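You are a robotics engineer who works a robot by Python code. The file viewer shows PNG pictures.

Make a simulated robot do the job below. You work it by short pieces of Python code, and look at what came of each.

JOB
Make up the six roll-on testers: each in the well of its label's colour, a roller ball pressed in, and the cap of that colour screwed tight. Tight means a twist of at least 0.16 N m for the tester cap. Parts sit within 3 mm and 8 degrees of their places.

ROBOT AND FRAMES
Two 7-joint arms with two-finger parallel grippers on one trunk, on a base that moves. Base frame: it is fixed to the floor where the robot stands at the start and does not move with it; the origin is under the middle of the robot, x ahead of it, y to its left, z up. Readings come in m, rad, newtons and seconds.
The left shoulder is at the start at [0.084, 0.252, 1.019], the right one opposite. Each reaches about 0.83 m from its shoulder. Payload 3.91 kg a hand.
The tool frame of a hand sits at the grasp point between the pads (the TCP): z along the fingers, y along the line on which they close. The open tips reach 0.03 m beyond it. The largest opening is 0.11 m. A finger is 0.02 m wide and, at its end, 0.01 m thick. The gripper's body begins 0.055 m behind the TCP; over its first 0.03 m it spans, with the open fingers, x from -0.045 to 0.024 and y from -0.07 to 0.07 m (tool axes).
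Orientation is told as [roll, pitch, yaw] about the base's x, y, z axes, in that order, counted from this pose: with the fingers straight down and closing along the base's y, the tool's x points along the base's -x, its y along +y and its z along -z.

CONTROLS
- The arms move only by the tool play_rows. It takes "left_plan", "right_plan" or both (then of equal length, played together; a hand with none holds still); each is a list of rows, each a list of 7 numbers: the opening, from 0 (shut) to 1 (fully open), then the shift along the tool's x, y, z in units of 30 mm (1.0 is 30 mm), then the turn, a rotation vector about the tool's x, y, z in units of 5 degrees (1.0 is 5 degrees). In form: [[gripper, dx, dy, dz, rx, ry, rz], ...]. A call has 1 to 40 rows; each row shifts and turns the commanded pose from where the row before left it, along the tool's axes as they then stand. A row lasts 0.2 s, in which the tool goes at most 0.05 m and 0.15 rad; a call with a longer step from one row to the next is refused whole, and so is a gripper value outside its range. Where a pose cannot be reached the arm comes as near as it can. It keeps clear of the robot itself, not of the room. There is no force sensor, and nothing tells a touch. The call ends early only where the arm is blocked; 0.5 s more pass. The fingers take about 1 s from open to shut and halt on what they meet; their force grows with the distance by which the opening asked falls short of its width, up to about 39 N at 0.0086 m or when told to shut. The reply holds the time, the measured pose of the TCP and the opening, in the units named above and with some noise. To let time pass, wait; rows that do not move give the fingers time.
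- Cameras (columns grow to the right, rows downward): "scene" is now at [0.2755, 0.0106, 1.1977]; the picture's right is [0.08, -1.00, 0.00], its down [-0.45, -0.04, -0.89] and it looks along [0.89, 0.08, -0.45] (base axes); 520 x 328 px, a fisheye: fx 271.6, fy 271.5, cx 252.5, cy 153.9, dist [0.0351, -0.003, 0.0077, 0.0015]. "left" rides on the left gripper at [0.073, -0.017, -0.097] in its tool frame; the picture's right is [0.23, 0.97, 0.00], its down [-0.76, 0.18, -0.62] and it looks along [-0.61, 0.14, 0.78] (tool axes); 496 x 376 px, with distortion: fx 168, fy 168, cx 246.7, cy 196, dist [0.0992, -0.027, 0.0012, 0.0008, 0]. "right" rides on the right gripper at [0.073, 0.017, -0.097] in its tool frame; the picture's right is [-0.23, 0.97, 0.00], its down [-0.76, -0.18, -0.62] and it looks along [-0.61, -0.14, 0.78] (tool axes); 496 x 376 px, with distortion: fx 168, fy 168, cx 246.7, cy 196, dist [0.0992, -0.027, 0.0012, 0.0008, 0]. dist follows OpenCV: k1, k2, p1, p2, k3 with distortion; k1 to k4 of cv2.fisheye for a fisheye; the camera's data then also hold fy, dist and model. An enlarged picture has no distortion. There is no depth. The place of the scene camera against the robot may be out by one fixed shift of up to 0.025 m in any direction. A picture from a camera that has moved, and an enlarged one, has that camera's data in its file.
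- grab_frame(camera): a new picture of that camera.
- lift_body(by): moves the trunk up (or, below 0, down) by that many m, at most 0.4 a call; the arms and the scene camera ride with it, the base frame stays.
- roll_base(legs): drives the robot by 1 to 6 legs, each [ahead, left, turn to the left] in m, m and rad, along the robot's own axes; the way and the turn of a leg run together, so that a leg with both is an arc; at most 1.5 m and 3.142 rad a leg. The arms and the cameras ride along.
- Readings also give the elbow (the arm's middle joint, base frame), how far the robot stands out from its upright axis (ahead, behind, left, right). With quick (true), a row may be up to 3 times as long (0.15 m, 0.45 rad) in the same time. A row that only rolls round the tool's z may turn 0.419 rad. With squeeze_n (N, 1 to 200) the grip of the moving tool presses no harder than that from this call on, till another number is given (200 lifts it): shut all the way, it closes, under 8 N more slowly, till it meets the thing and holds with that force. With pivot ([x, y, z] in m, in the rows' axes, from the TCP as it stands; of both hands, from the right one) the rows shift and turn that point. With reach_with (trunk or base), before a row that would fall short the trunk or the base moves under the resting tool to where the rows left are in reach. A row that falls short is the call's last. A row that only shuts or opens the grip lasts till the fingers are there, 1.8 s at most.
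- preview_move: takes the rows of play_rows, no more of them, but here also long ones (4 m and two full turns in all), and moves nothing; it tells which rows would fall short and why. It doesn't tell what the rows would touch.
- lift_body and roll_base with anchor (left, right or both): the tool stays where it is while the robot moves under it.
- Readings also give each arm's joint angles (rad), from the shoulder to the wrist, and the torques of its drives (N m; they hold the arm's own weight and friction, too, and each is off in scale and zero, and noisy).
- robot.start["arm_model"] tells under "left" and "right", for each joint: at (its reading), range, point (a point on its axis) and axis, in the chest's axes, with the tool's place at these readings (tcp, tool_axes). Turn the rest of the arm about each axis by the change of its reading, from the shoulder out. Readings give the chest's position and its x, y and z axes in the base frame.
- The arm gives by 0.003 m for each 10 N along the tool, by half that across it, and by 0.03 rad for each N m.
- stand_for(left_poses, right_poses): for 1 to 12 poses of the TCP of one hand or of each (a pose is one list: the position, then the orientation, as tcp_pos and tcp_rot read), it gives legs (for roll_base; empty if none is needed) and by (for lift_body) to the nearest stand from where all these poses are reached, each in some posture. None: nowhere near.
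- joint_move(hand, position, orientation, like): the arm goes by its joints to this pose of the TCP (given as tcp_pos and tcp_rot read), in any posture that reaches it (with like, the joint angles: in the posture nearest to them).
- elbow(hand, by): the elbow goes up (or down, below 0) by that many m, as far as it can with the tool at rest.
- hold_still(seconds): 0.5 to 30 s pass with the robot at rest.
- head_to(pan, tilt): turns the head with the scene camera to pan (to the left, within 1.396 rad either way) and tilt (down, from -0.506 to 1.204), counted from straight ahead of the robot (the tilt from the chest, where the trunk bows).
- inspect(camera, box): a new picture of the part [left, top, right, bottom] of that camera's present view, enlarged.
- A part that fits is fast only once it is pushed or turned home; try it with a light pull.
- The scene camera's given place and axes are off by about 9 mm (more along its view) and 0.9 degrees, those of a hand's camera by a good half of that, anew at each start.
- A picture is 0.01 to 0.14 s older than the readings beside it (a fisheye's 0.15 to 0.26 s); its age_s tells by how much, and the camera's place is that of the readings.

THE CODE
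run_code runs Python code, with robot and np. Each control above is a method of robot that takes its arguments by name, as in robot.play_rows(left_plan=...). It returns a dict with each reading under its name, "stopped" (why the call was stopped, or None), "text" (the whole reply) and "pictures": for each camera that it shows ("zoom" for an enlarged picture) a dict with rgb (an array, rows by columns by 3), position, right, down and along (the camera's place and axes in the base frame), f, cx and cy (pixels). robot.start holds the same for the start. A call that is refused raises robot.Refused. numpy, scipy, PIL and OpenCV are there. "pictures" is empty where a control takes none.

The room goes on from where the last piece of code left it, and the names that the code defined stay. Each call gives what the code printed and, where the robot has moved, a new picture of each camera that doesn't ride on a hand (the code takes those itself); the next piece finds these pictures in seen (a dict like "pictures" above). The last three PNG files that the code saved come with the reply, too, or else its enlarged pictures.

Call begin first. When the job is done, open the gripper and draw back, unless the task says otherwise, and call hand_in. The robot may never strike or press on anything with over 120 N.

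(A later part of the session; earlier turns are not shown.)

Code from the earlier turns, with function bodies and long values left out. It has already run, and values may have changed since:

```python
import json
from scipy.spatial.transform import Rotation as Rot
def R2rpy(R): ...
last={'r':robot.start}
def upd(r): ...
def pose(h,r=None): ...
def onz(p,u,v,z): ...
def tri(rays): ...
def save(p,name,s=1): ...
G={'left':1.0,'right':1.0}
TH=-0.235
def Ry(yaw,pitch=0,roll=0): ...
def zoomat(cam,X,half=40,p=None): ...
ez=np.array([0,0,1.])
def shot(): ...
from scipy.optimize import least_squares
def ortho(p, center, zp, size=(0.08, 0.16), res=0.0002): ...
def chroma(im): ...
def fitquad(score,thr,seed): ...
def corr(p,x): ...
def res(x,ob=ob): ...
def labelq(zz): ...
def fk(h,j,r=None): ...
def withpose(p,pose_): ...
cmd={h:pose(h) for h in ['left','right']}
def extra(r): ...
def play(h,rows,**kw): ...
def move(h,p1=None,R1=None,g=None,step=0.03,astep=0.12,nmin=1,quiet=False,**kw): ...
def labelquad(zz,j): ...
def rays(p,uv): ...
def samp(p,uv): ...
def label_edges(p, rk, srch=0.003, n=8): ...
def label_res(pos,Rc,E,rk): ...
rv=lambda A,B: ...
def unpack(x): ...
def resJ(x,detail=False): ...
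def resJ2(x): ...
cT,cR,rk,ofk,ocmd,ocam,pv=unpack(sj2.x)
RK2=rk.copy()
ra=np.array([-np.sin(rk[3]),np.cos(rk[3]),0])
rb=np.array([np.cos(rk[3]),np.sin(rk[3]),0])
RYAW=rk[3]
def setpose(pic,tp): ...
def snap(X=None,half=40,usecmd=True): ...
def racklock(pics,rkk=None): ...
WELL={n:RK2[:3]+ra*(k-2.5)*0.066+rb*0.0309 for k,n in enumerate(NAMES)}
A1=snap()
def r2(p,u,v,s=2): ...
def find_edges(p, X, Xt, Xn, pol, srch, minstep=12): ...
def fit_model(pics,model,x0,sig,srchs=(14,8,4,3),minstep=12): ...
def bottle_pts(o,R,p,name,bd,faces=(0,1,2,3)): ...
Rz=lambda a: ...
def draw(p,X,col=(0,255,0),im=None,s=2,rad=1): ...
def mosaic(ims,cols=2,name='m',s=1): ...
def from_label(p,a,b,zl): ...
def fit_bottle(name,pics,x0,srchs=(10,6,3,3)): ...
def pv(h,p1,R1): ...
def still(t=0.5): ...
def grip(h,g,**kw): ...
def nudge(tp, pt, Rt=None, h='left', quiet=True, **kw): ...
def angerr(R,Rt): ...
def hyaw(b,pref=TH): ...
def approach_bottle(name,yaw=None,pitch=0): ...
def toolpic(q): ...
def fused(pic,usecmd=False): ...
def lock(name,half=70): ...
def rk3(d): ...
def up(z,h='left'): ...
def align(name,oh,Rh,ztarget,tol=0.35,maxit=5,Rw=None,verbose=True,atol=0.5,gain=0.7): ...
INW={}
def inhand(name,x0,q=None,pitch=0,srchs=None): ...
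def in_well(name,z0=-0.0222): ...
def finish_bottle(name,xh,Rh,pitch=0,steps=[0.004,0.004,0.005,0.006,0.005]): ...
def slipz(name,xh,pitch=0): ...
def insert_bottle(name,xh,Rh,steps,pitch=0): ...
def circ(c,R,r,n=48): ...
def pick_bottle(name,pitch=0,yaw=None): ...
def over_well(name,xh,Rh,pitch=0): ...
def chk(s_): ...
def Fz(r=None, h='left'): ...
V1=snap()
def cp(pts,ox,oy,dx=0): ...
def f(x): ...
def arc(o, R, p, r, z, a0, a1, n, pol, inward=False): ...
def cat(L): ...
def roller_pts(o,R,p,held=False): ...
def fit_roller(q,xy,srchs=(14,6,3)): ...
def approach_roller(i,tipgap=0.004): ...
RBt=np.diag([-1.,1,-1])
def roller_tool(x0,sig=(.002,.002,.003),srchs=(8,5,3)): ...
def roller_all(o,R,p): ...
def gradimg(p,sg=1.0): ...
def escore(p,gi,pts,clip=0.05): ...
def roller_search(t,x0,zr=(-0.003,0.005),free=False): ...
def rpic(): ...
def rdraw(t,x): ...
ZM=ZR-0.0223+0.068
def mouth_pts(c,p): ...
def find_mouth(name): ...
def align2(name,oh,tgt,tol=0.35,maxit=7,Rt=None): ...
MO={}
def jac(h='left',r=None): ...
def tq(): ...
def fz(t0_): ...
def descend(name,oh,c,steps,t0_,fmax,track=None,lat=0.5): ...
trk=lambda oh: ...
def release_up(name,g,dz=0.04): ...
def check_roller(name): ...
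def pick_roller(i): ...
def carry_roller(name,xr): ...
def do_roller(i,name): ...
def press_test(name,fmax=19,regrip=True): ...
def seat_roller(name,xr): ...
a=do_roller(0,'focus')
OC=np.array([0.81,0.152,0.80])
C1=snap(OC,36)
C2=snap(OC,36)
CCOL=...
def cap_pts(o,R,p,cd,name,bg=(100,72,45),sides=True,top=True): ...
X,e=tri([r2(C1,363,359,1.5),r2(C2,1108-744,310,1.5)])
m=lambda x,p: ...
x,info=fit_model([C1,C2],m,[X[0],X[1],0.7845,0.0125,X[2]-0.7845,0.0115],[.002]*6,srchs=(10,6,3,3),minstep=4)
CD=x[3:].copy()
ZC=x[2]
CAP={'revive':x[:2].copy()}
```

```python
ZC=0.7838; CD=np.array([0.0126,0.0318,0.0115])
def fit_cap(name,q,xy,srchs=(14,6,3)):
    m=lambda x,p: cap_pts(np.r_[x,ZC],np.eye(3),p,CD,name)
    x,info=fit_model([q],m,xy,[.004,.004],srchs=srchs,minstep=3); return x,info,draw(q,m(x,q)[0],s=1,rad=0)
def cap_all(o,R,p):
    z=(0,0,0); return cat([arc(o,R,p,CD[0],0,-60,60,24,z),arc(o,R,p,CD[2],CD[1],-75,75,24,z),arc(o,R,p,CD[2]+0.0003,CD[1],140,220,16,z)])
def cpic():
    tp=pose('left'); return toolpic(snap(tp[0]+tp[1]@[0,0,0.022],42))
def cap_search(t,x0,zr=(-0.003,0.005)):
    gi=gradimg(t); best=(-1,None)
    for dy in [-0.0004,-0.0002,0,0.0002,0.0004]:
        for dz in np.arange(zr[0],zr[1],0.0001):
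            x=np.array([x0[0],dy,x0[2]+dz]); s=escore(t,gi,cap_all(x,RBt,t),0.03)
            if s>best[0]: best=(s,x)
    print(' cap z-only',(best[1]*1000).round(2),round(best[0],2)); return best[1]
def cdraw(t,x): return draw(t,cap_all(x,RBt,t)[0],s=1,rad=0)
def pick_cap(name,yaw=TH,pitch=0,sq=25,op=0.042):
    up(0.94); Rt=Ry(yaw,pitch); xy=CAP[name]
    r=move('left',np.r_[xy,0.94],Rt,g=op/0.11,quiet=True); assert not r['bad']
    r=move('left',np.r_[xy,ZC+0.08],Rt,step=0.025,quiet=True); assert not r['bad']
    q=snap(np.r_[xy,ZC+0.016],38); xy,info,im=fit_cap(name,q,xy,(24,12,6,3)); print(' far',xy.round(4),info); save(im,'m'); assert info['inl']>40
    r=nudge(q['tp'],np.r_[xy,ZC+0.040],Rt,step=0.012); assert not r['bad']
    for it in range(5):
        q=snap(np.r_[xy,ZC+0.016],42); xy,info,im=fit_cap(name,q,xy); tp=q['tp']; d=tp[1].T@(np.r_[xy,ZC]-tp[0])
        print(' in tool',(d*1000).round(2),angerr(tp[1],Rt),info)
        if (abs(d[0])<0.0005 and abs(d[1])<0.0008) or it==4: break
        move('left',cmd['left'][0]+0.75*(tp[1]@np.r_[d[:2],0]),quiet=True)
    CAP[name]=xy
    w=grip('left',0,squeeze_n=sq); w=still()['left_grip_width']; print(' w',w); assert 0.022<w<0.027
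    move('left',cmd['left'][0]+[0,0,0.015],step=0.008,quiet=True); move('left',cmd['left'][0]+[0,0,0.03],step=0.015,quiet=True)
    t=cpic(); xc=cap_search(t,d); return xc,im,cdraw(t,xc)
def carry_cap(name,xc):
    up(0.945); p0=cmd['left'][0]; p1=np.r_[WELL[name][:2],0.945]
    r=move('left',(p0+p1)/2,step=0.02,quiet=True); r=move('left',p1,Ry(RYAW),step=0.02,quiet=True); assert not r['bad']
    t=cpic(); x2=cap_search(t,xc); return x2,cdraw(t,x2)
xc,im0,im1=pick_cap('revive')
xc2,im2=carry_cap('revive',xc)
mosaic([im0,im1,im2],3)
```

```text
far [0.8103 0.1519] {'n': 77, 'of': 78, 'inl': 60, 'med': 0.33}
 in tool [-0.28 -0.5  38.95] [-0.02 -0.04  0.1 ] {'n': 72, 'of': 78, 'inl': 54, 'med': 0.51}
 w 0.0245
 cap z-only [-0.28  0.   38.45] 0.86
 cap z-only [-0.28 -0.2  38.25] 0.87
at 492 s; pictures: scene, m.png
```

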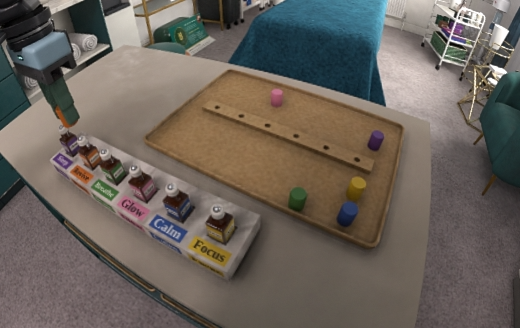

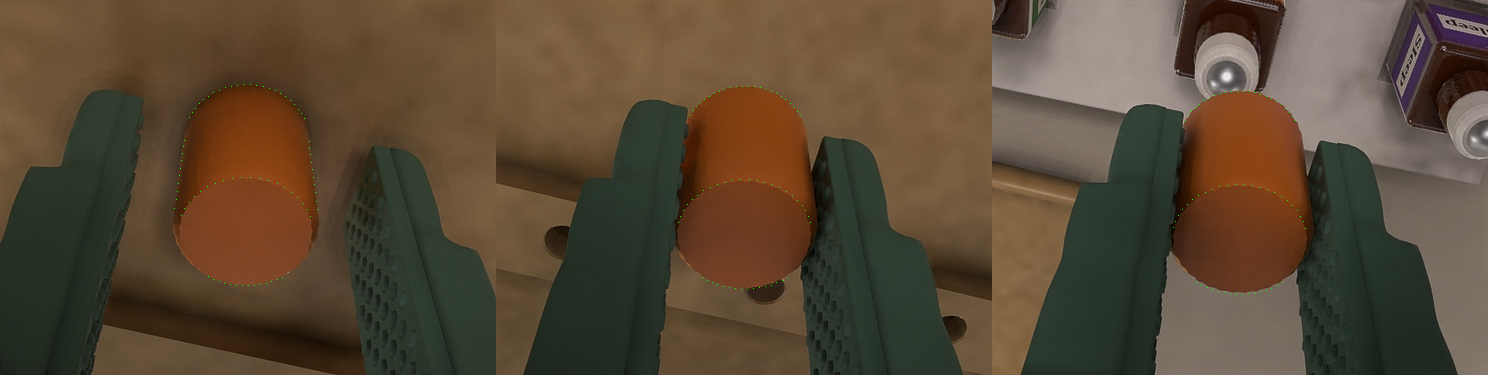

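```python
name='revive'
tp,e,q=align2(name,xc2,MO[name]+[0,0,0.016],tol=0.45)
T0=np.mean([(still(),tq())[1] for _ in range(2)],0); print(T0)
e,_,F=descend(name,xc2,MO[name],[0.005,0.004,0.004,0.003,0.003,0.002,0.002,0.002,0.002,0.002],T0,4,None)
t=cpic(); x3=cap_search(t,xc2); print([l for l in last['r']['text'].split('\n') if 'allow' in l],last['r']['left_joint angles'])
mosaic([cdraw(t,x3),zoomat('scene',MO[name],24)],2)
```

```text
err [-1.99  3.2  28.87] [-0.17 -0.21 -0.08] 78 0.01
  err [-0.01  1.06  1.86] [-0.14 -0.16 -0.08] 76 0.013
  err [-0.01 -0.66 -0.3 ] [-0.07 -0.16 -0.02] 73 0.012
  err [ 0.19 -0.54 -0.49] [-0.13 -0.2  -0.05] 73 0.01
  err [ 0.7  -0.06 -0.47] [-0.1  -0.15 -0.09] 75 0.011
  err [0.51 0.58 0.28] [-0.09 -0.15 -0.06] 75 0.012
  err [0.49 0.6  0.29] [-0.09 -0.15 -0.05] 75 0.016
  err [0.12 0.45 0.31] [-0.12 -0.2  -0.06] 75 0.011
[ 9.63  -1.475  6.235 -1.015 -0.045 -0.045 -0.185]
 step 5.0 moved 5.37 at [ 0.7   0.1  10.92] F -1.0 [-0.1  -0.1  -0.07] j7 -0.1
 step 4.0 moved 3.82 at [-0.01 -0.57  7.09] F 0.5 [-0.13 -0.12 -0.05] j7 -0.1
 step 4.0 moved 3.96 at [-0.35 -0.28  3.13] F -0.2 [-0.11 -0.2  -0.04] j7 -0.17
 step 3.0 moved 2.69 at [-0.74  0.23  0.43] F 1.3 [-0.07 -0.2  -0.05] j7 -0.18
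 step 3.0 moved 2.29 at [-0.73  0.01 -1.86] F 1.7 [ 0.03 -0.2   0.  ] j7 -0.13
 step 2.0 moved -0.09 at [-0.66  0.01 -1.77] F 5.6 [-0.03 -0.09 -0.07] j7 -0.25
 cap z-only [-0.28 -0.2  38.25] 0.89
["left joints allow a turn about the tool's z of: [3.665, -2.269]"] [2.183, 1.473, -1.353, 2.121, 1.691, -1.763, 0.648]
at 501 s; pictures: scene, m.png
```

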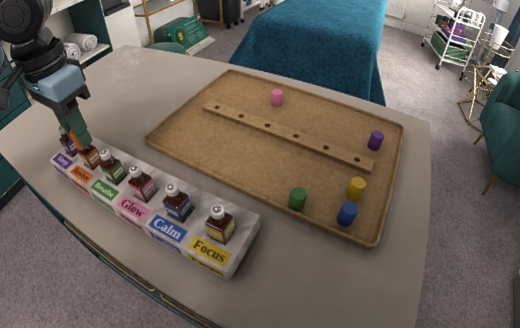

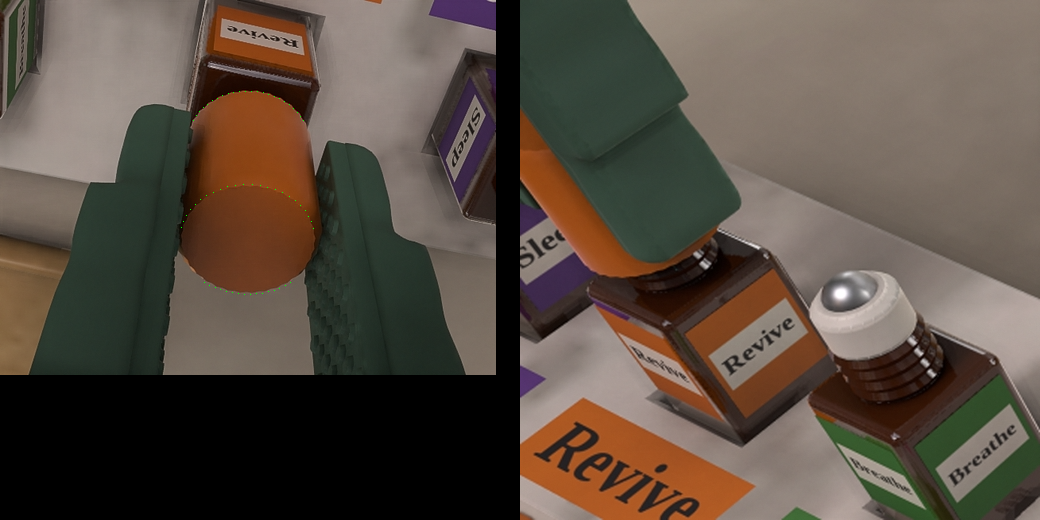

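```python
move('left',cmd['left'][0]+[0,0,0.003],step=0.003,quiet=True)
tp,e,q=align2(name,xc2,MO[name]+[0,0,-0.0005],tol=0.25)
e,_,F=descend(name,xc2,MO[name],[0.0015,0.0015,0.0015,0.002,0.002,0.002,0.002],T0,4,None,lat=0.4)
x,im=in_well(name)
```

```text
err [ 0.33 -0.3  -1.34] [ 0.11  0.14 -0.05] 72 0.014
  err [ 0.39 -0.43 -1.08] [ 0.08  0.04 -0.03] 72 0.012
  err [ 0.23  0.12 -0.21] [-0.01 -0.02 -0.06] 72 0.011
 step 1.5 moved 0.27 at [-0.46  0.3  -0.97] F 0.0 [-0.   -0.03 -0.06] j7 -0.14
 step 1.5 moved 0.85 at [-1.01  0.2  -1.81] F 4.4 [ 0.02 -0.07 -0.03] j7 -0.19
revive in well [-3.500e-01  1.000e-02 -2.272e+01] [0.09 0.03 0.03] {'n': 63, 'of': 64, 'inl': 60, 'med': 0.11}
at 504 s; pictures: scene, 2080_zoom.png, 2082_zoom.png, 2084_zoom.png
```

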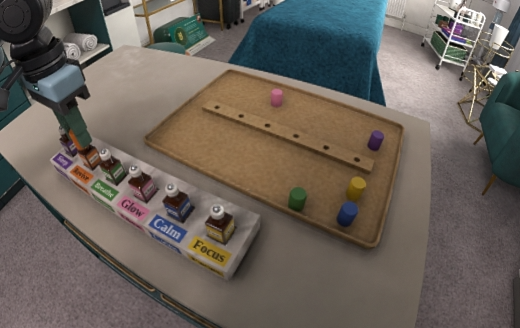

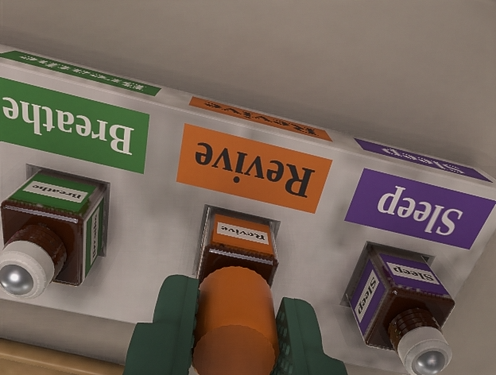

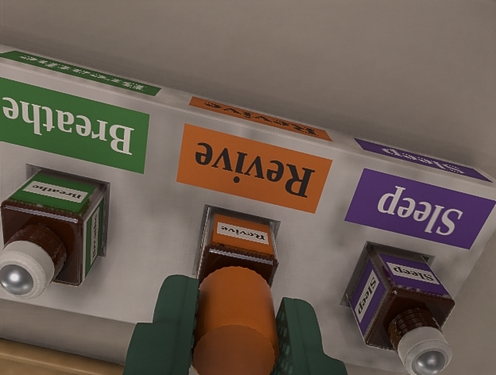

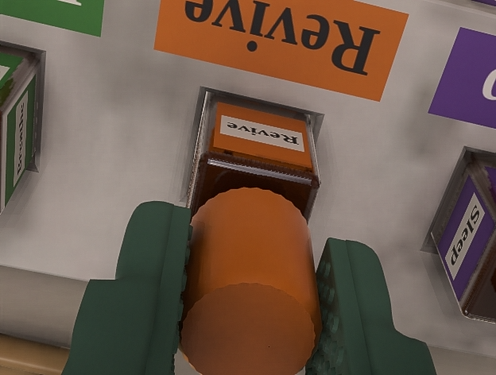

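```python
def allow():
    for l in last['r']['text'].split('\n'):
        if l.startswith('left joints allow'): return json.loads(l.split(':')[1])
def safelock(name):
    q=snap(WELL[name]-rb*0.026,80); 
    try:
        tp,info=racklock([q])
        if info['n']>=18 and info['rms']<0.08: return tp,info['n']
    except Exception as ex: pass
    return q['tp'],0
def yawof(R): return R2rpy(R)[2]
def turn(a,dz=0,astep=0.15,dxy=(0,0)):
    # a>0: clockwise seen from above
    p0,R0_=cmd['left']; n=max(1,int(np.ceil(abs(a)/astep))); rows=[]; R=R0_.copy(); d=np.r_[dxy,-dz]/n; ax=R0_.T@(-ez)
    for i in range(n):
        rows.append([float(G['left'])]+list(map(float,R.T@d/0.03))+list(map(float,ax*np.degrees(a/n)/5))); R=R@Rot.from_rotvec(ax*a/n).as_matrix()
    out=play('left',rows); cmd['left']=pose('left') if out['bad'] else (p0+d*n,R); return out
def screw_step(name,oh,a,dz,T0,j0):
    r=turn(a,dz); tp,n=safelock(name); e=tp[0]+tp[1]@oh-MO[name]
    t7=np.mean([tq()[6]])-j0
    print(' turn',round(np.degrees(a)),'at',rk3(e),'n',n,'cmd-z',round((cmd['left'][0][2]-tp[0][2])*1000,1),'F',round(fz(T0),1),'t7',round(t7,2),'lag',angerr(tp[1],cmd['left'][1]),'j7',r['left_joint angles'][6],'w',r['left_grip_width'])
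    return e,t7,r
J0=-0.185
for k in range(4):
    e,t7,r=screw_step(name,xc2,0.6,0.0003,T0,J0)
    if abs(t7)>0.14 or r['bad']: break
print(allow())
t=cpic(); x3=cap_search(t,xc2)
mosaic([cdraw(t,x3),zoomat('scene',MO[name],24)],2)
```

```text
turn 34 at [-0.36  0.11 -2.04] n 89 cmd-z -4.4 F 4.1 t7 -0.05 lag [ 0.13 -0.25  0.38] j7 0.051 w 0.0245
 turn 34 at [-0.2   0.52 -2.32] n 85 cmd-z -4.4 F 4.3 t7 -0.05 lag [-0.04 -0.09  0.34] j7 -0.55 w 0.0245
 turn 34 at [-0.22  0.59 -2.39] n 44 cmd-z -4.7 F 4.0 t7 -0.02 lag [-0.08 -0.26  1.08] j7 -1.15 w 0.0245
 turn 34 at [-0.5   0.74 -2.49] n 0 cmd-z -4.9 F 4.1 t7 -0.02 lag [ 0.09 -0.28  0.15] j7 -1.747 w 0.0245
[1.222, -4.712]
 cap z-only [-0.28 -0.2  38.25] 0.91
at 508 s; pictures: scene, m.png
```

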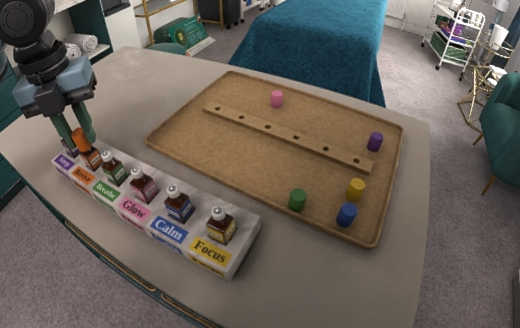

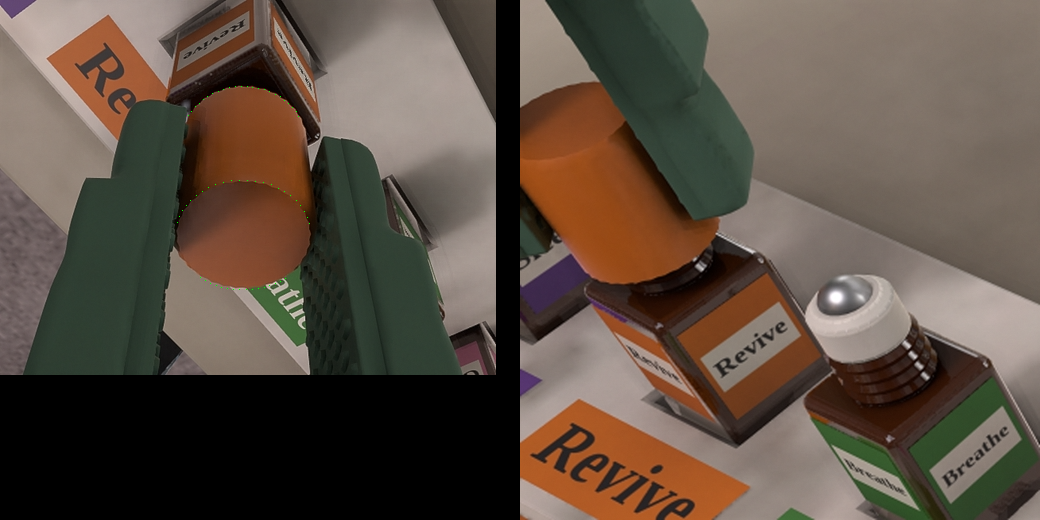

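```python
for k in range(2):
    e,t7,r=screw_step(name,xc2,0.5,0.0002,T0,J0)
    if abs(t7)>0.14 or r['bad']: break
print(allow())
print(robot.preview_move(left_plan=[[0.3,0,0,0,0,0,-np.degrees(0.4)/5]]*12)['text'])
save(zoomat('scene',MO[name],24),'s')
```

```text
turn 29 at [-0.04  0.29 -3.17] n 27 cmd-z -4.4 F 4.0 t7 -0.05 lag [ 0.12 -0.01  0.62] j7 -2.25 w 0.0245
 turn 29 at [ 0.07  0.03 -3.17] n 23 cmd-z -4.6 F 5.0 t7 -0.08 lag [ 0.18 -0.04  0.48] j7 -2.749 w 0.0245
[0.175, -5.76]
every row is in reach
at 510 s; pictures: scene, s.png
```

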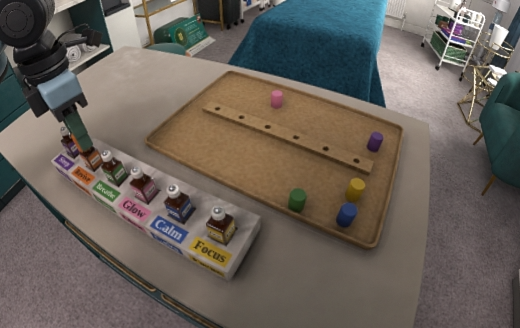

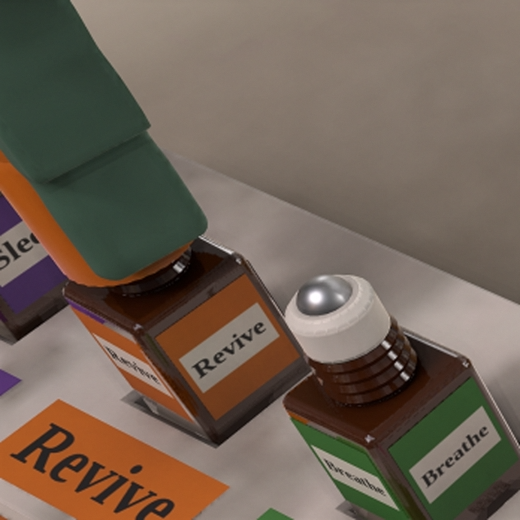

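```python
def regrip(name,back,zrel,sq=25):
    # zrel: height of the TCP over the mouth
    tp,n=safelock(name); gap=cmd['left'][0][2]-tp[0][2]
    if gap<-0.001: move('left',cmd['left'][0]+[0,0,min(-gap-0.001,0.004)],step=0.003,quiet=True)
    grip('left',0.038/0.11); still()
    r=turn(-back,0,astep=0.3); assert not r['bad']
    tgt=np.r_[MO[name][:2]-rb[:2]*0.0002,ZM+zrel]
    for it in range(4):
        tp,n=safelock(name); d=tp[0]-tgt; print('  regrip err',rk3(d),n,'tilt',np.degrees(np.arccos(-tp[1][2,2])).round(2))
        if np.abs(d[:2]).max()<0.0005 and abs(d[2])<0.001 or it==3: break
        move('left',cmd['left'][0]-0.75*d,quiet=True)
    T=np.mean([(still(),tq())[1] for _ in range(3)],0)
    grip('left',0,squeeze_n=sq); still(); print('  w',last['r']['left_grip_width'],'j7 zero',T[6].round(3),allow())
    tp,n=safelock(name); return T,tp
T1,tp=regrip(name,3.4+1.2,0.036)
oh=tp[1].T@(np.r_[MO[name][:2],ZM-0.0032]-tp[0])
move('left',cmd['left'][0]-[0,0,0.0015],quiet=True)
for k in range(9):
    e,t7,r=screw_step(name,oh,0.45,0.0002,T1,J0)
    if abs(t7)>0.15 or r['bad']: break
print(allow())
save(zoomat('scene',MO[name],24),'s')
```

```text
regrip err [-0.44  0.19  1.57] 39 tilt 0.15
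  regrip err [ 0.22  0.06 -0.08] 39 tilt 0.24
  w 0.0244 j7 zero -0.153 None
 turn 26 at [-0.43 -0.1  -3.37] n 67 cmd-z -4.3 F 4.8 t7 -0.05 lag [ 0.12 -0.26  0.78] j7 1.401 w 0.0244
 turn 26 at [-0.44  0.06 -3.69] n 77 cmd-z -4.2 F 5.3 t7 -0.05 lag [-0.   -0.12  0.76] j7 0.951 w 0.0244
 turn 26 at [-0.54  0.09 -4.03] n 78 cmd-z -4.0 F 4.5 t7 -0.06 lag [ 0.   -0.18  1.43] j7 0.504 w 0.0244
 turn 26 at [-0.6   0.16 -4.19] n 89 cmd-z -4.1 F 2.7 t7 -0.05 lag [-0.02 -0.24  0.99] j7 0.047 w 0.0244
 turn 26 at [-0.54  0.39 -4.4 ] n 90 cmd-z -4.1 F 3.4 t7 -0.09 lag [ 0.01 -0.15  0.02] j7 -0.403 w 0.0244
 turn 26 at [-0.58  0.59 -4.54] n 54 cmd-z -4.1 F 6.1 t7 -0.02 lag [-0.09 -0.25  0.34] j7 -0.85 w 0.0244
 turn 26 at [-0.34  0.72 -4.69] n 42 cmd-z -4.2 F 5.7 t7 -0.06 lag [-0.08 -0.13  0.21] j7 -1.304 w 0.0244
 turn 26 at [ 0.06  0.75 -4.94] n 0 cmd-z -4.1 F 5.1 t7 -0.04 lag [-0.01 -0.15  0.11] j7 -1.751 w 0.0244
 turn 26 at [ 0.    0.7  -5.15] n 29 cmd-z -4.1 F 6.5 t7 -0.05 lag [-0.09  0.   -0.13] j7 -2.21 w 0.0244
[0.698, -5.061]
at 529 s; pictures: scene, s.png
```

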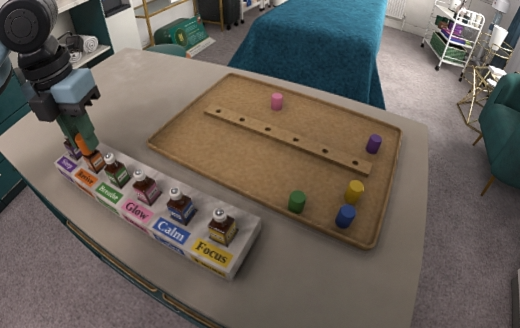

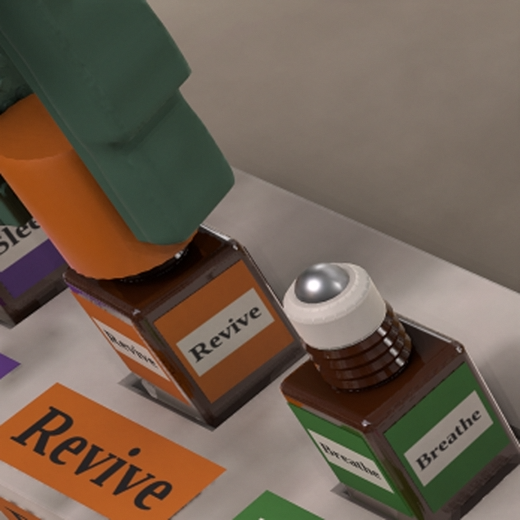

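```python
def stroke(name,zc,back,astep=0.45,sq=25,nmax=12,thr=0.15):
    T1,tp=regrip(name,back,zc+0.039,sq)
    oh=tp[1].T@(np.r_[MO[name][:2],ZM+zc]-tp[0]); move('left',cmd['left'][0]-[0,0,0.001],quiet=True); tot=0
    for k in range(nmax):
        if last['r']['left_joint angles'][6]-astep<-2.85: break
        e,t7,r=screw_step(name,oh,astep,astep/(2*np.pi)*0.003,T1,J0); tot+=astep
        if abs(t7)>thr or r['bad']: break
    return e[2],t7,tot,oh,T1
zc,t7,tot,oh,T1=stroke(name,-0.00515,4.2)
save(zoomat('scene',MO[name],24),'s')
```

```text
regrip err [ 0.53 -0.11  1.16] 45 tilt 0.31
  regrip err [-0.01 -0.45  0.97] 45 tilt 0.22
  w 0.0252 j7 zero -0.17 None
 turn 26 at [-0.24  0.02 -5.49] n 61 cmd-z -3.7 F 3.9 t7 -0.02 lag [ 0.03 -0.08  0.29] j7 1.552 w 0.0252
 turn 26 at [-0.26 -0.01 -5.84] n 71 cmd-z -3.6 F 4.0 t7 0.01 lag [ 0.19 -0.06  0.97] j7 1.098 w 0.0252
 turn 26 at [-0.55 -0.02 -6.1 ] n 78 cmd-z -3.5 F 6.0 t7 -0.02 lag [ 0.28 -0.36  1.05] j7 0.653 w 0.0252
 turn 26 at [-0.28  0.17 -6.58] n 84 cmd-z -3.3 F 5.7 t7 -0.04 lag [0.34 0.1  1.03] j7 0.204 w 0.0252
 turn 26 at [-0.51  0.26 -6.46] n 101 cmd-z -3.6 F 3.5 t7 -0.08 lag [ 0.16 -0.3   1.23] j7 -0.244 w 0.0252
 turn 26 at [-0.73  0.01 -6.57] n 69 cmd-z -3.7 F 5.2 t7 -0.04 lag [ 0.39 -0.26  0.42] j7 -0.698 w 0.0252
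 turn 26 at [-0.82  0.37 -6.84] n 41 cmd-z -3.6 F 5.2 t7 -0.04 lag [ 0.03 -0.38  1.12] j7 -1.147 w 0.0252
 turn 26 at [-0.68  0.31 -7.09] n 35 cmd-z -3.6 F 5.2 t7 -0.06 lag [ 0.2  -0.21  0.57] j7 -1.599 w 0.0252
 turn 26 at [-0.57  0.34 -7.47] n 24 cmd-z -3.4 F 7.1 t7 -0.05 lag [ 0.09 -0.15  1.24] j7 -2.049 w 0.0252
 turn 26 at [-0.58  0.69 -7.91] n 26 cmd-z -3.2 F 6.3 t7 -0.05 lag [-0.14 -0.05  1.49] j7 -2.499 w 0.0252
at 547 s; pictures: scene, s.png
```

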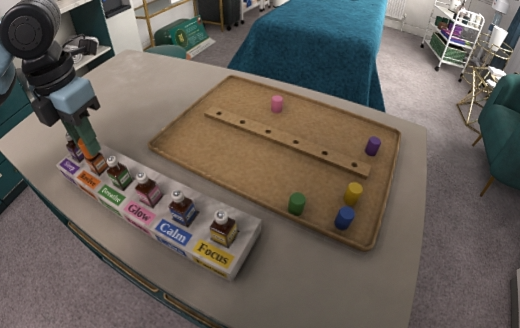

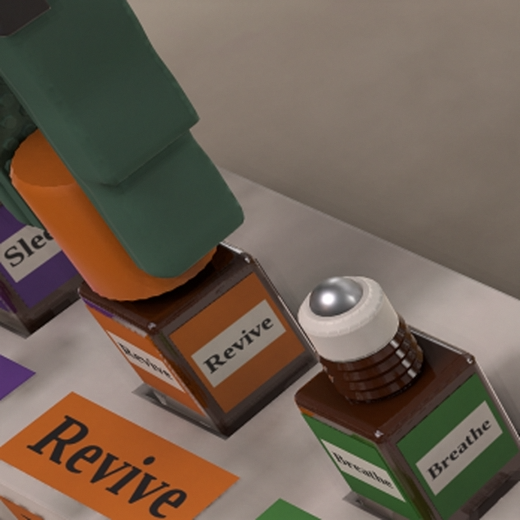

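```python
zc,t7,tot,oh,T1=stroke(name,zc,4.5)
t=cpic(); x3=cap_search(t,np.r_[oh[0],0,oh[2]],(-0.004,0.004)); print(oh)
mosaic([cdraw(t,x3),zoomat('scene',MO[name],24)],2)
```

```text
regrip err [ 0.1  -0.28  1.31] 46 tilt 0.22
  regrip err [ 0.18 -0.32  0.37] 45 tilt 0.15
  w 0.0245 j7 zero -0.163 None
 turn 26 at [-0.38 -0.48 -8.12] n 60 cmd-z -1.8 F 4.5 t7 -0.05 lag [ 0.01 -0.22  1.33] j7 1.552 w 0.0245
 turn 26 at [-0.64 -0.32 -8.44] n 70 cmd-z -1.7 F 4.2 t7 -0.09 lag [-0.06 -0.14  1.06] j7 1.096 w 0.0245
 turn 26 at [-0.89 -0.09 -8.74] n 77 cmd-z -1.6 F 3.7 t7 -0.05 lag [-0.11 -0.22  1.29] j7 0.651 w 0.0245
 turn 26 at [-1.03  0.18 -8.99] n 79 cmd-z -1.6 F 4.1 t7 -0.02 lag [-0.14 -0.16  0.58] j7 0.197 w 0.0245
 turn 26 at [-1.11  0.49 -9.1 ] n 90 cmd-z -1.7 F 3.9 t7 -0.02 lag [-0.14 -0.23  1.34] j7 -0.246 w 0.0245
 turn 26 at [-0.83  0.81 -9.3 ] n 69 cmd-z -1.7 F 2.6 t7 0.01 lag [ 0.07 -0.05  0.99] j7 -0.698 w 0.0245
 turn 26 at [-0.73  0.77 -9.8 ] n 43 cmd-z -1.4 F 3.6 t7 -0.02 lag [ 0.15 -0.03  0.31] j7 -1.15 w 0.0245
 turn 26 at [-0.21  1.05 -9.58] n 35 cmd-z -1.8 F 3.6 t7 -0.01 lag [ 0.21 -0.06  0.88] j7 -1.597 w 0.0245
 turn 26 at [-0.09  0.81 -9.91] n 32 cmd-z -1.7 F 5.7 t7 -0.02 lag [ 0.19 -0.23  0.73] j7 -2.049 w 0.0245
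 turn 26 at [ -0.26   0.79 -11.09] n 28 cmd-z -0.7 F 2.8 t7 -0.05 lag [ 0.25 -0.11  0.71] j7 -2.499 w 0.0245
 cap z-only [ 0.34 -0.2  37.47] 0.84
[ 0.00033563 -0.00051698  0.0385679 ]
at 566 s; pictures: scene, m.png
```

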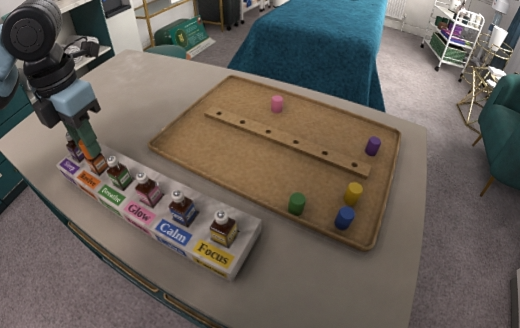

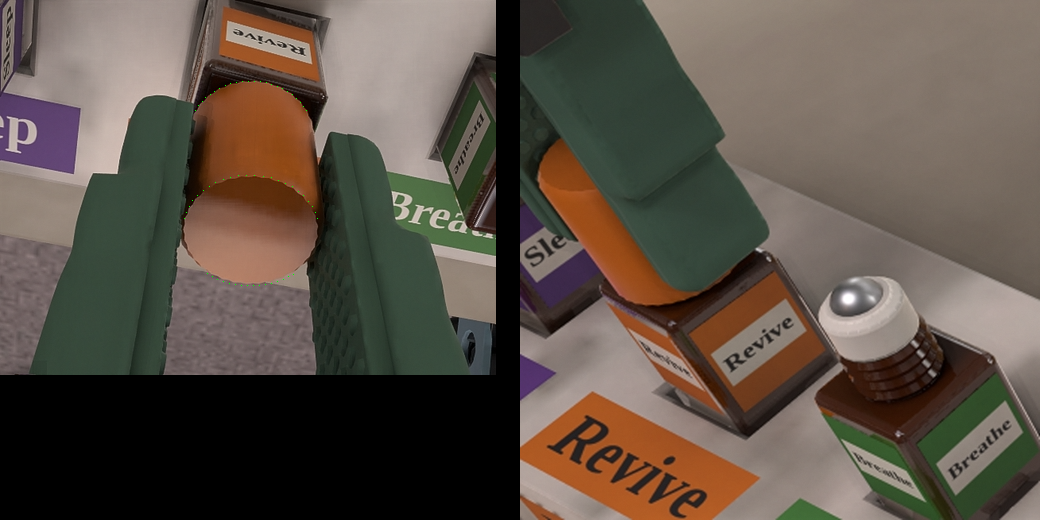

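```python
zc,t7,tot,oh,T1=stroke(name,-0.0098,4.5,astep=0.35,nmax=14)
t=cpic(); x3=cap_search(t,np.r_[oh[0],0,oh[2]],(-0.004,0.004)); print(oh)
mosaic([cdraw(t,x3),zoomat('scene',MO[name],24)],2)
```

```text
regrip err [-0.55  0.04 -1.7 ] 46 tilt 0.28
  regrip err [-0.43  0.45 -1.23] 43 tilt 0.3
  regrip err [ 0.52 -0.26  0.02] 43 tilt 0.27
  w 0.0247 j7 zero -0.153 None
 turn 20 at [ -0.21   0.08 -10.14] n 53 cmd-z -0.8 F 2.7 t7 -0.01 lag [ 0.19 -0.19  0.74] j7 1.651 w 0.0247
 turn 20 at [ -0.24   0.04 -10.26] n 66 cmd-z -0.9 F 2.7 t7 -0.05 lag [ 0.17 -0.11  0.79] j7 1.304 w 0.0247
 turn 20 at [ -0.21   0.07 -10.38] n 76 cmd-z -0.9 F 3.2 t7 -0.06 lag [ 0.15 -0.01  0.66] j7 0.951 w 0.0247
 turn 20 at [ -0.32   0.23 -10.71] n 75 cmd-z -0.8 F 3.5 t7 -0.05 lag [ 0.06 -0.1   0.56] j7 0.602 w 0.0247
 turn 20 at [ -0.25   0.62 -11.14] n 75 cmd-z -0.5 F 3.6 t7 -0.1 lag [-0.29 -0.    1.08] j7 0.25 w 0.0247
 turn 20 at [ -0.37   0.49 -11.15] n 85 cmd-z -0.7 F 4.8 t7 -0.16 lag [-0.14 -0.09  1.47] j7 -0.096 w 0.0247
 cap z-only [ 0.23 -0.2  37.44] 0.8
[2.30886717e-04 1.29071592e-05 3.87388784e-02]
at 580 s; pictures: scene, m.png
```

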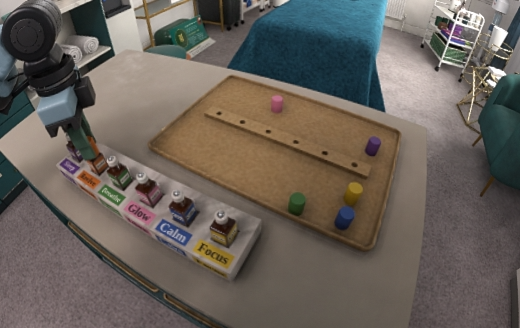

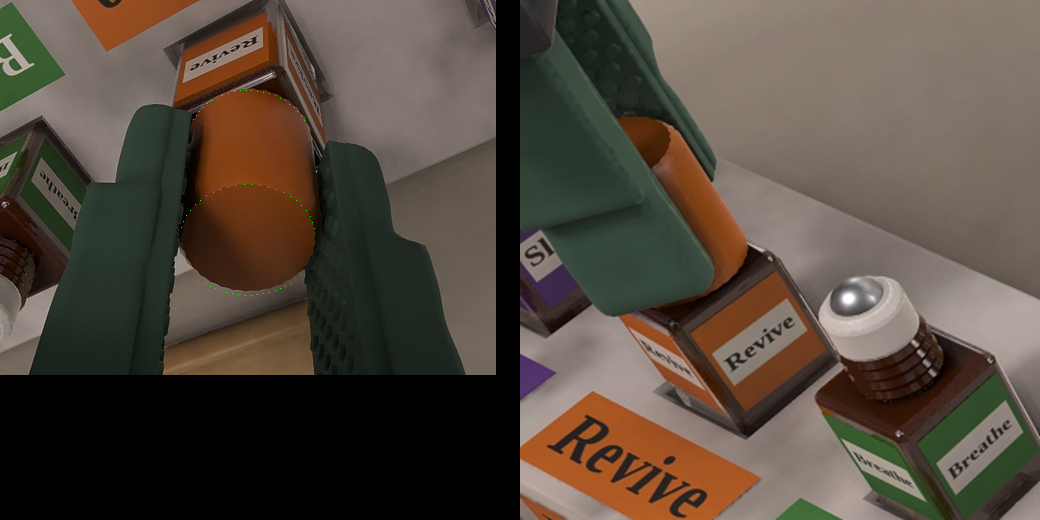

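```python
def t7avg(n=4): return -(np.mean([(still(),tq()[6])[1] for _ in range(n)])-J0)
print('now',t7avg())
for k in range(6):
    r=turn(0.12,0.00005); a=-(tq()[6]-J0); b=t7avg(); tp,n=safelock(name)
    print(round(a,2),round(b,3),'lag',angerr(tp[1],cmd['left'][1]),rk3(tp[0]+tp[1]@oh-MO[name]),last['r']['left_grip_width'],round(fz(T1),1))
    if b>0.27: break
save(zoomat('scene',MO[name],24),'s')
```

```text
now 0.09250000000000003
0.16 0.16 lag [ 0.04 -0.08  0.62] [ -0.3    0.44 -11.09] 0.0247 5.0
0.26 0.217 lag [-0.05 -0.12  0.76] [ -0.14   0.45 -11.2 ] 0.0247 4.5
0.3 0.292 lag [-0.13 -0.13  0.77] [ -0.09   0.49 -11.23] 0.0245 2.5
at 590 s; pictures: scene, s.png
```

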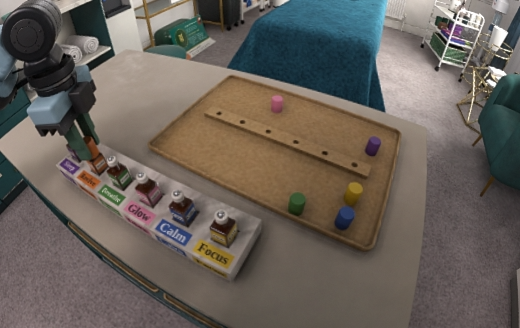

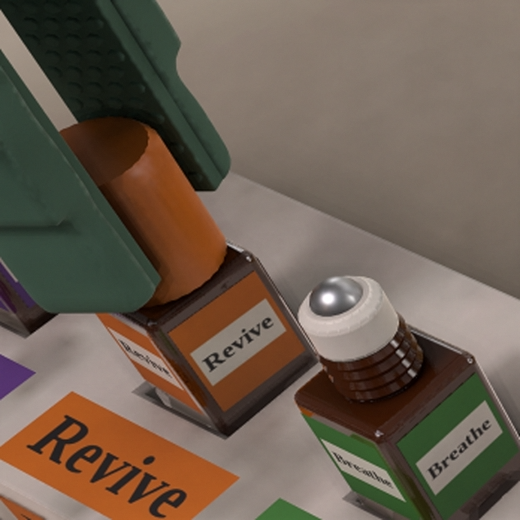

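```python
TQ={'revive':0.29}
def cap_height(name):
    tp,info,q=lock(name); q2=setpose(snap(np.r_[WELL[name][:2],ZM+0.003],42),tp); gi=gradimg(q2)
    x=INW[name]; Rb=Rz(RYAW)@Rot.from_rotvec(x[3:]).as_matrix(); o=WELL[name]+x[0]*rb+x[1]*ra+x[2]*ez
    best=(-1,)
    for h in np.arange(0.054,0.068,0.0001):
        for b in np.arange(-0.0006,0.00061,0.0002):
            s=escore(q2,gi,cap_all(o+Rb[:,2]*h+ra*b,Rb,q2),0.03)
            if s>best[0]: best=(s,h,b)
    print(name,'cap rim over bottle foot',round(best[1]*1000,1),round(best[0],2)); return draw(q2,cap_all(o+Rb[:,2]*best[1]+ra*best[2],Rb,q2)[0],s=1,rad=0)
def leave_cap(name):
    grip('left',0.040/0.11); still()
    move('left',cmd['left'][0]+[0,0,0.045],step=0.012,quiet=True)
    a=last['r']['left_joint angles'][6]
    # back to the rack's yaw the way that joint 7 allows
    d=(yawof(cmd['left'][1])-RYAW+np.pi)%(2*np.pi)-np.pi
    if a-d<-1.5: d-=2*np.pi
    turn(d,0,astep=0.3); move('left',None,Ry(RYAW),quiet=True)
    INW[name],im=in_well(name); return cap_height(name)
im=leave_cap(name); print(last['r']['left_joint angles'],last['r']['left_joint torques'])
mosaic([im,zoomat('scene',MO[name],24)],2)
```

```text
revive in well [ -0.08  -0.11 -22.12] [-0.17  0.16 -3.27] {'n': 61, 'of': 64, 'inl': 57, 'med': 0.09}
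revive cap rim over bottle foot 56.7 0.85
[1.59, 1.379, -0.628, 2.096, 1.669, -1.951, 0.679] [10.27, 5.24, 6.22, -0.57, -0.14, -0.11, -0.18]
at 594 s; pictures: scene, m.png
```

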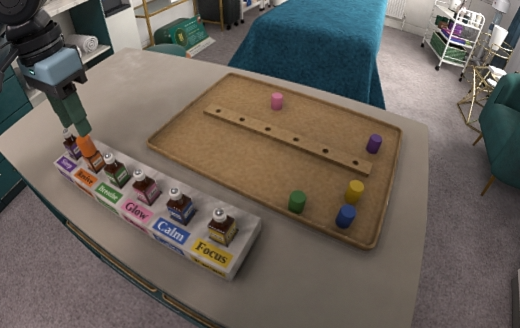

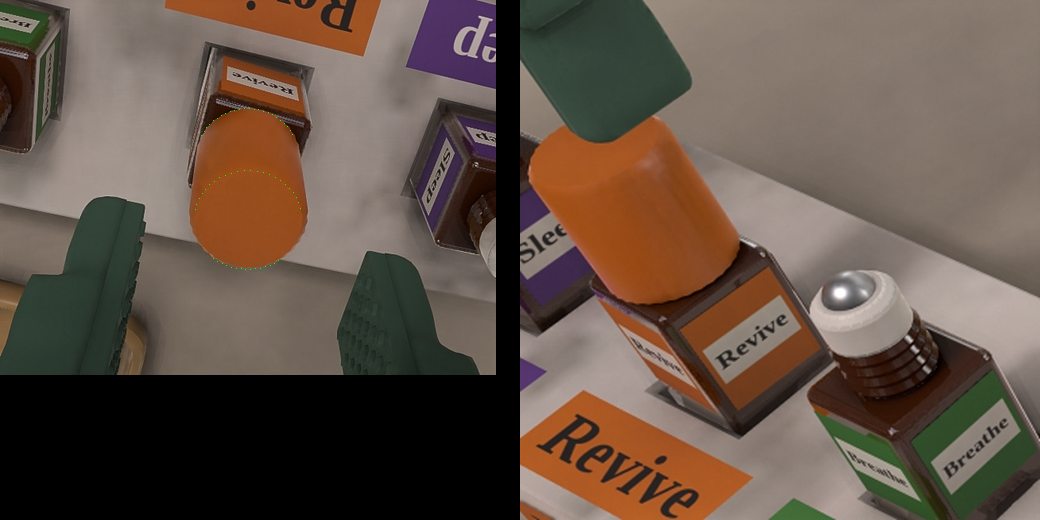

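```python
print(last['r']['left_elbow'],last['r']['trunk travel left (down, up)'])
up(0.95)
r=upd(robot.elbow(hand='left',by=0.12)); print(extra(r),r['left_elbow'],r['left_joint angles'],r['left_tcp_pos'],cmd['left'][0])
r=move('left',[0.78,0.10,0.95],Ry(TH))
print(r['left_elbow'],r['left_joint angles'])
for y in [TH,TH-0.6,TH+0.6]:
    for pt in [0]:
        print(y,pt,pv('left',np.r_[CAP['sleep'],0.823],Ry(y,pt))[:260])
```

```text
[0.4804, 0.5786, 1.0067] [-0.293, 0.221]
['left hand out of reach, approached as far as the arm can: row 1'] [0.4705, 0.5842, 1.0595] [2.716, 1.435, -1.798, 2.077, 1.787, -1.812, 0.653] [0.6773, 0.3713, 0.9495] [0.67897115 0.36653696 0.95      ]
left at [0.7808 0.1039 0.951 ] err [0.8 3.9 1. ] fk [-0.4  1.6  0.6] ang [0.04 0.17 0.69] w 0.0405
[0.6355, 0.3719, 1.1154] [2.525, 0.59, -1.723, 1.545, 1.859, -1.627, 0.951]
-0.235 0 left hand would fall short: row 6 (row 6: the arm is stretched; short by 0.017 m and 0.0 rad; no clear posture reaches the last pose from here; it does with the base 0.1 m ahead and 0.0 to the left; it does with the tool turned by [-0.122, -0.506, 0.0] rad abo
-0.835 0 left hand would fall short: row 6 (row 6: the arm is stretched; short by 0.017 m and 0.035 rad; no clear posture reaches the last pose from here; it does with the base 0.1 m ahead and 0.0 to the left; it does with the tool turned by [-0.017, -0.524, 0.0] rad a
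0.365 0 left hand would fall short: row 6 (row 6: the arm is stretched; short by 0.017 m and 0.035 rad; no clear posture reaches the last pose from here; it does with the base 0.1 m ahead and 0.0 to the left; it does with the tool turned by [-0.489, -0.192, 0.0] rad a
at 600 s; pictures: scene
```

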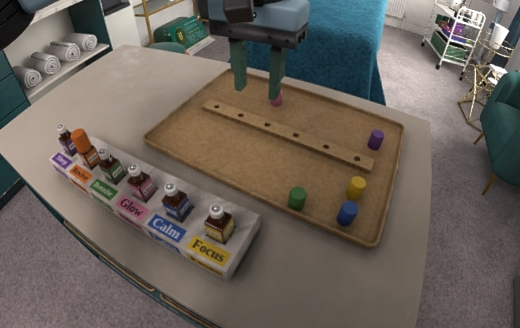

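```python
r=upd(robot.roll_base(legs=[[0,-0.08,0]])); print(r['stopped'],extra(r),r['robot x, y, heading'])
cmd['left']=(pose('left')[0],Ry(yawof(pose('left')[1]))); cmd['right']=pose('right')
r=move('left',np.r_[WELL['glow'][:2],0.95],Ry(RYAW)); still()
for k in range(1):
    p=snap(); qs=[snap(WELL[n]-rb*0.03,60) for n in ['calm','breathe']]; E=np.vstack([label_edges(q,RK2,0.005) for q in qs]); tp=qs[0]['tp']
    f=lambda x: label_res(tp[0]+x[:3]*1e-3+Rz(x[3]*1e-2)@tp[1]@cT,cR@(Rz(x[3]*1e-2)@tp[1]).T,E,RK2)
    s=least_squares(f,np.zeros(4),loss='soft_l1',f_scale=0.2); print(len(E),s.x.round(2),np.median(np.abs(s.fun)))
print(pv('left',np.r_[CAP['sleep'],0.823],Ry(TH))[:200]); print(pv('left',np.r_[CAP['sleep'],0.945],Ry(TH))[:200]); print(pv('left',np.r_[CAP['glow'],0.823],Ry(TH))[:200])
save(p,'l')
```

```text
None [] [0.1694, -0.0192, -0.23]
left at [0.6442 0.2429 0.9476] err [-1.7  0.3 -2.4] fk [-1.9  0.1 -2.3] ang [-0.08  0.14  0.26] w 0.0405
147 [-0.17  0.43  0.23  0.02] 0.022050946149342054
every row is in reach
every row is in reach
every row is in reach
at 604 s; pictures: scene, l.png
```

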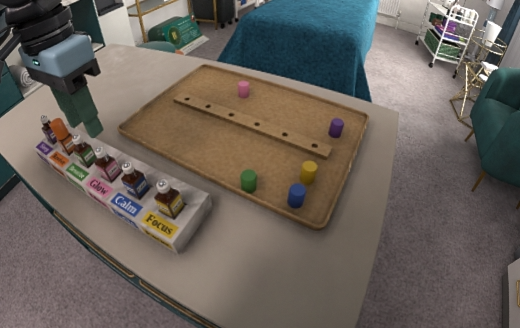

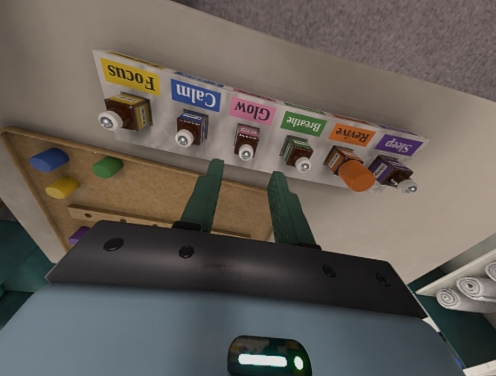

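```python
def set_cap(name,xc):
    tp,e,q=align2(name,xc,MO[name]+[0,0,0.018],tol=0.6,maxit=5); assert np.abs(e[:2]).max()<1.0
    T0=np.mean([(still(),tq())[1] for _ in range(2)],0)
    e,_,F=descend(name,xc,MO[name],[0.005,0.004,0.004,0.003,0.003,0.002,0.002,0.002],T0,3.5,None)
    t=cpic(); x3=cap_search(t,xc)
    assert -0.0032<e[2]<-0.0005 and abs(x3[2]-xc[2])<0.0008, 'odd contact'
    return T0,e,cdraw(t,x3)
name='sleep'
xc,im0,im1=pick_cap(name)
xc2,im2=carry_cap(name,xc)
mosaic([im0,im1,im2],3)
assert abs(xc2[2]-xc[2])<0.0008
T0,e,im3=set_cap(name,xc2)
mosaic([im0,im3,zoomat('scene',MO[name],24)],3)
```

```text
far [ 0.8616 -0.1106] {'n': 76, 'of': 78, 'inl': 41, 'med': 0.76}
 in tool [ 0.41 -0.49 39.82] [-0.16 -0.09  0.04] {'n': 74, 'of': 78, 'inl': 57, 'med': 0.44}
 w 0.0244
 cap z-only [ 0.41  0.   39.42] 0.92
 cap z-only [ 0.41 -0.2  39.42] 0.83
  err [-0.51 -0.16 24.38] [ 0.08 -0.02  0.2 ] 61 0.015
  err [-1.29 -0.15  0.51] [ 0.13 -0.    0.19] 58 0.012
  err [-0.05  0.33  0.01] [0.03 0.   0.21] 58 0.013
 step 5.0 moved 4.28 at [ 0.59 -0.47 13.22] F 1.2 [ 0.04 -0.02  0.2 ] j7 -0.22
 step 4.0 moved 2.96 at [ 0.28 -0.22 10.26] F 2.0 [ 0.05 -0.05  0.21] j7 -0.16
 step 4.0 moved 4.97 at [-0.15 -0.21  5.29] F 1.0 [ 0.1  -0.03  0.24] j7 -0.19
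 step 3.0 moved 2.88 at [-0.55 -0.43  2.4 ] F 1.5 [ 0.09 -0.05  0.24] j7 -0.21
 step 3.0 moved 3.36 at [-0.14 -0.39 -0.95] F 0.6 [0.06 0.   0.2 ] j7 -0.23
 step 2.0 moved 0.71 at [-0.17 -0.29 -1.66] F 1.9 [ 0.07 -0.01  0.23] j7 -0.27
 step 2.0 moved 0.47 at [-0.28 -0.32 -2.12] F 5.9 [ 0.11 -0.11  0.24] j7 -0.2
 cap z-only [ 0.41 -0.2  39.42] 0.84
at 629 s; pictures: scene, m.png
```

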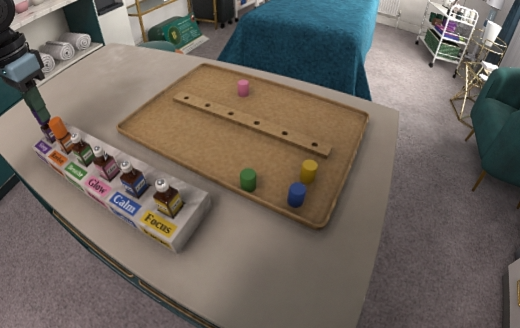

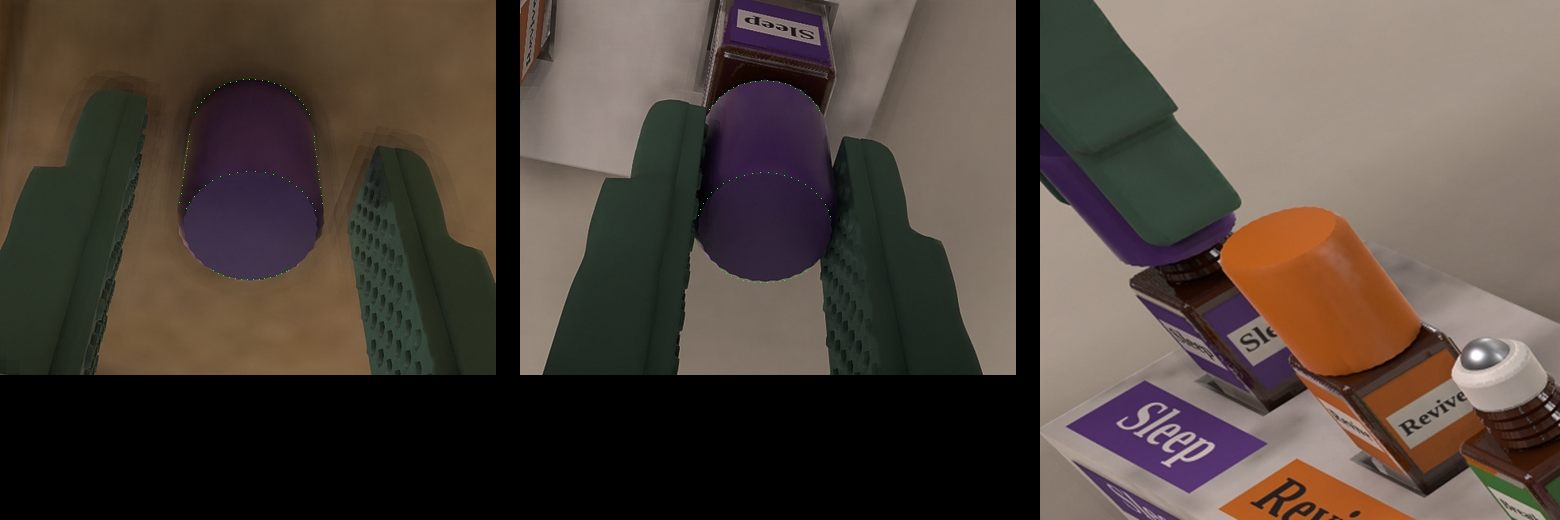

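```python
def screw_on(name,oh,T0,zc,total=0.0,target=0.24):
    log=[]; tq7=0
    for k in range(70):
        step=0.8 if total<15.5 and zc>-0.0096 else 0.3
        if tq7>0.09: step=0.11
        j7=last['r']['left_joint angles'][6]
        if j7-step<-2.8:
            T0,tp=regrip(name,2.0-j7,zc+0.039,25); oh=tp[1].T@(np.r_[MO[name][:2],ZM+zc]-tp[0])
            move('left',cmd['left'][0]-[0,0,0.001],quiet=True); still()
        F=fz(T0); dz=step/(2*np.pi)*0.003+np.clip((4-F)*0.0002,-0.0005,0.0005)
        r=turn(step,dz); total+=step; assert not r['bad']
        tp,n=safelock(name); e=tp[0]+tp[1]@oh-MO[name]; a=-(tq()[6]-J0)
        tq7=t7avg(4) if (a>0.08 or step<0.5) else a
        if n>=30: zc=e[2]
        else: zc-=step/(2*np.pi)*0.003
        log.append(f"{np.degrees(total):.0f}:{e[2]*1000:.1f}/{tq7:.2f}/F{fz(T0):.0f}")
        if np.abs(e[:2]).max()>0.0025 or fz(T0)>14: print(log); raise Exception(f'odd {e} {fz(T0)}')
        if tq7>=target or total>22: break
    print(' '.join(log)); print('total deg',np.degrees(total),'torque',tq7,'w',last['r']['left_grip_width'],'elbow',last['r']['left_elbow'])
    return total,tq7,zc,oh,T0
total,tq7,zc,oh,T1=screw_on(name,xc2,T0,e[2])
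save(zoomat('scene',MO[name],24),'s')
```

```text
regrip err [ 0.6  -0.19  1.48] 0 tilt 0.1
  regrip err [-0.14  0.82 -0.26] 0 tilt 0.14
  regrip err [ 0.91 -0.13 -0.31] 0 tilt 0.14
  regrip err [-0.02  0.36 -0.63] 0 tilt 0.11
  w 0.0247 j7 zero -0.173 None
  regrip err [-0.41 -0.72  1.22] 0 tilt 0.32
  regrip err [ 0.34 -0.26  0.16] 0 tilt 0.3
  w 0.0244 j7 zero -0.177 None
  regrip err [0.8  0.54 0.89] 0 tilt 0.06
  regrip err [-0.61  0.08  1.4 ] 0 tilt 0.11
  regrip err [-0.31  0.17 -0.35] 0 tilt 0.17
  w 0.0244 j7 zero -0.153 None
  regrip err [ 1.04  0.76 -1.06] 0 tilt 0.12
  regrip err [-0.45 -0.46  0.58] 0 tilt 0.16
  regrip err [-0.31 -0.44  0.32] 0 tilt 0.15
  w 0.0245 j7 zero -0.183 None
46:-2.4/0.01/F5 92:-2.7/0.00/F5 138:-3.1/0.04/F5 183:-2.9/0.04/F3 229:-3.8/0.03/F2 275:-3.9/-0.02/F4 321:-4.3/-0.04/F2 367:-4.6/-0.02/F4 413:-4.9/0.02/F4 458:-5.4/-0.01/F4 504:-5.9/0.08/F4 550:-6.3/0.02/F6 596:-6.9/0.02/F3 642:-7.1/-0.01/F5 688:-7.7/-0.01/F3 733:-8.0/0.07/F5 779:-8.4/0.04/F3 825:-8.7/0.08/F6 871:-9.5/0.01/F5 917:-9.2/0.07/F4 934:-9.4/0.01/F3 951:-9.5/0.01/F2 968:-9.7/0.02/F2 985:-9.9/0.01/F3 1003:-9.9/0.02/F5 1020:-10.2/0.02/F5 1037:-10.2/0.02/F5 1054:-10.3/0.02/F4 1071:-10.5/0.18/F4 1078:-10.6/0.24/F3
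total deg 1077.733612641079 torque 0.2425 w 0.0245 elbow [0.4037, 0.5214, 1.0357]
at 731 s; pictures: scene, s.png
```

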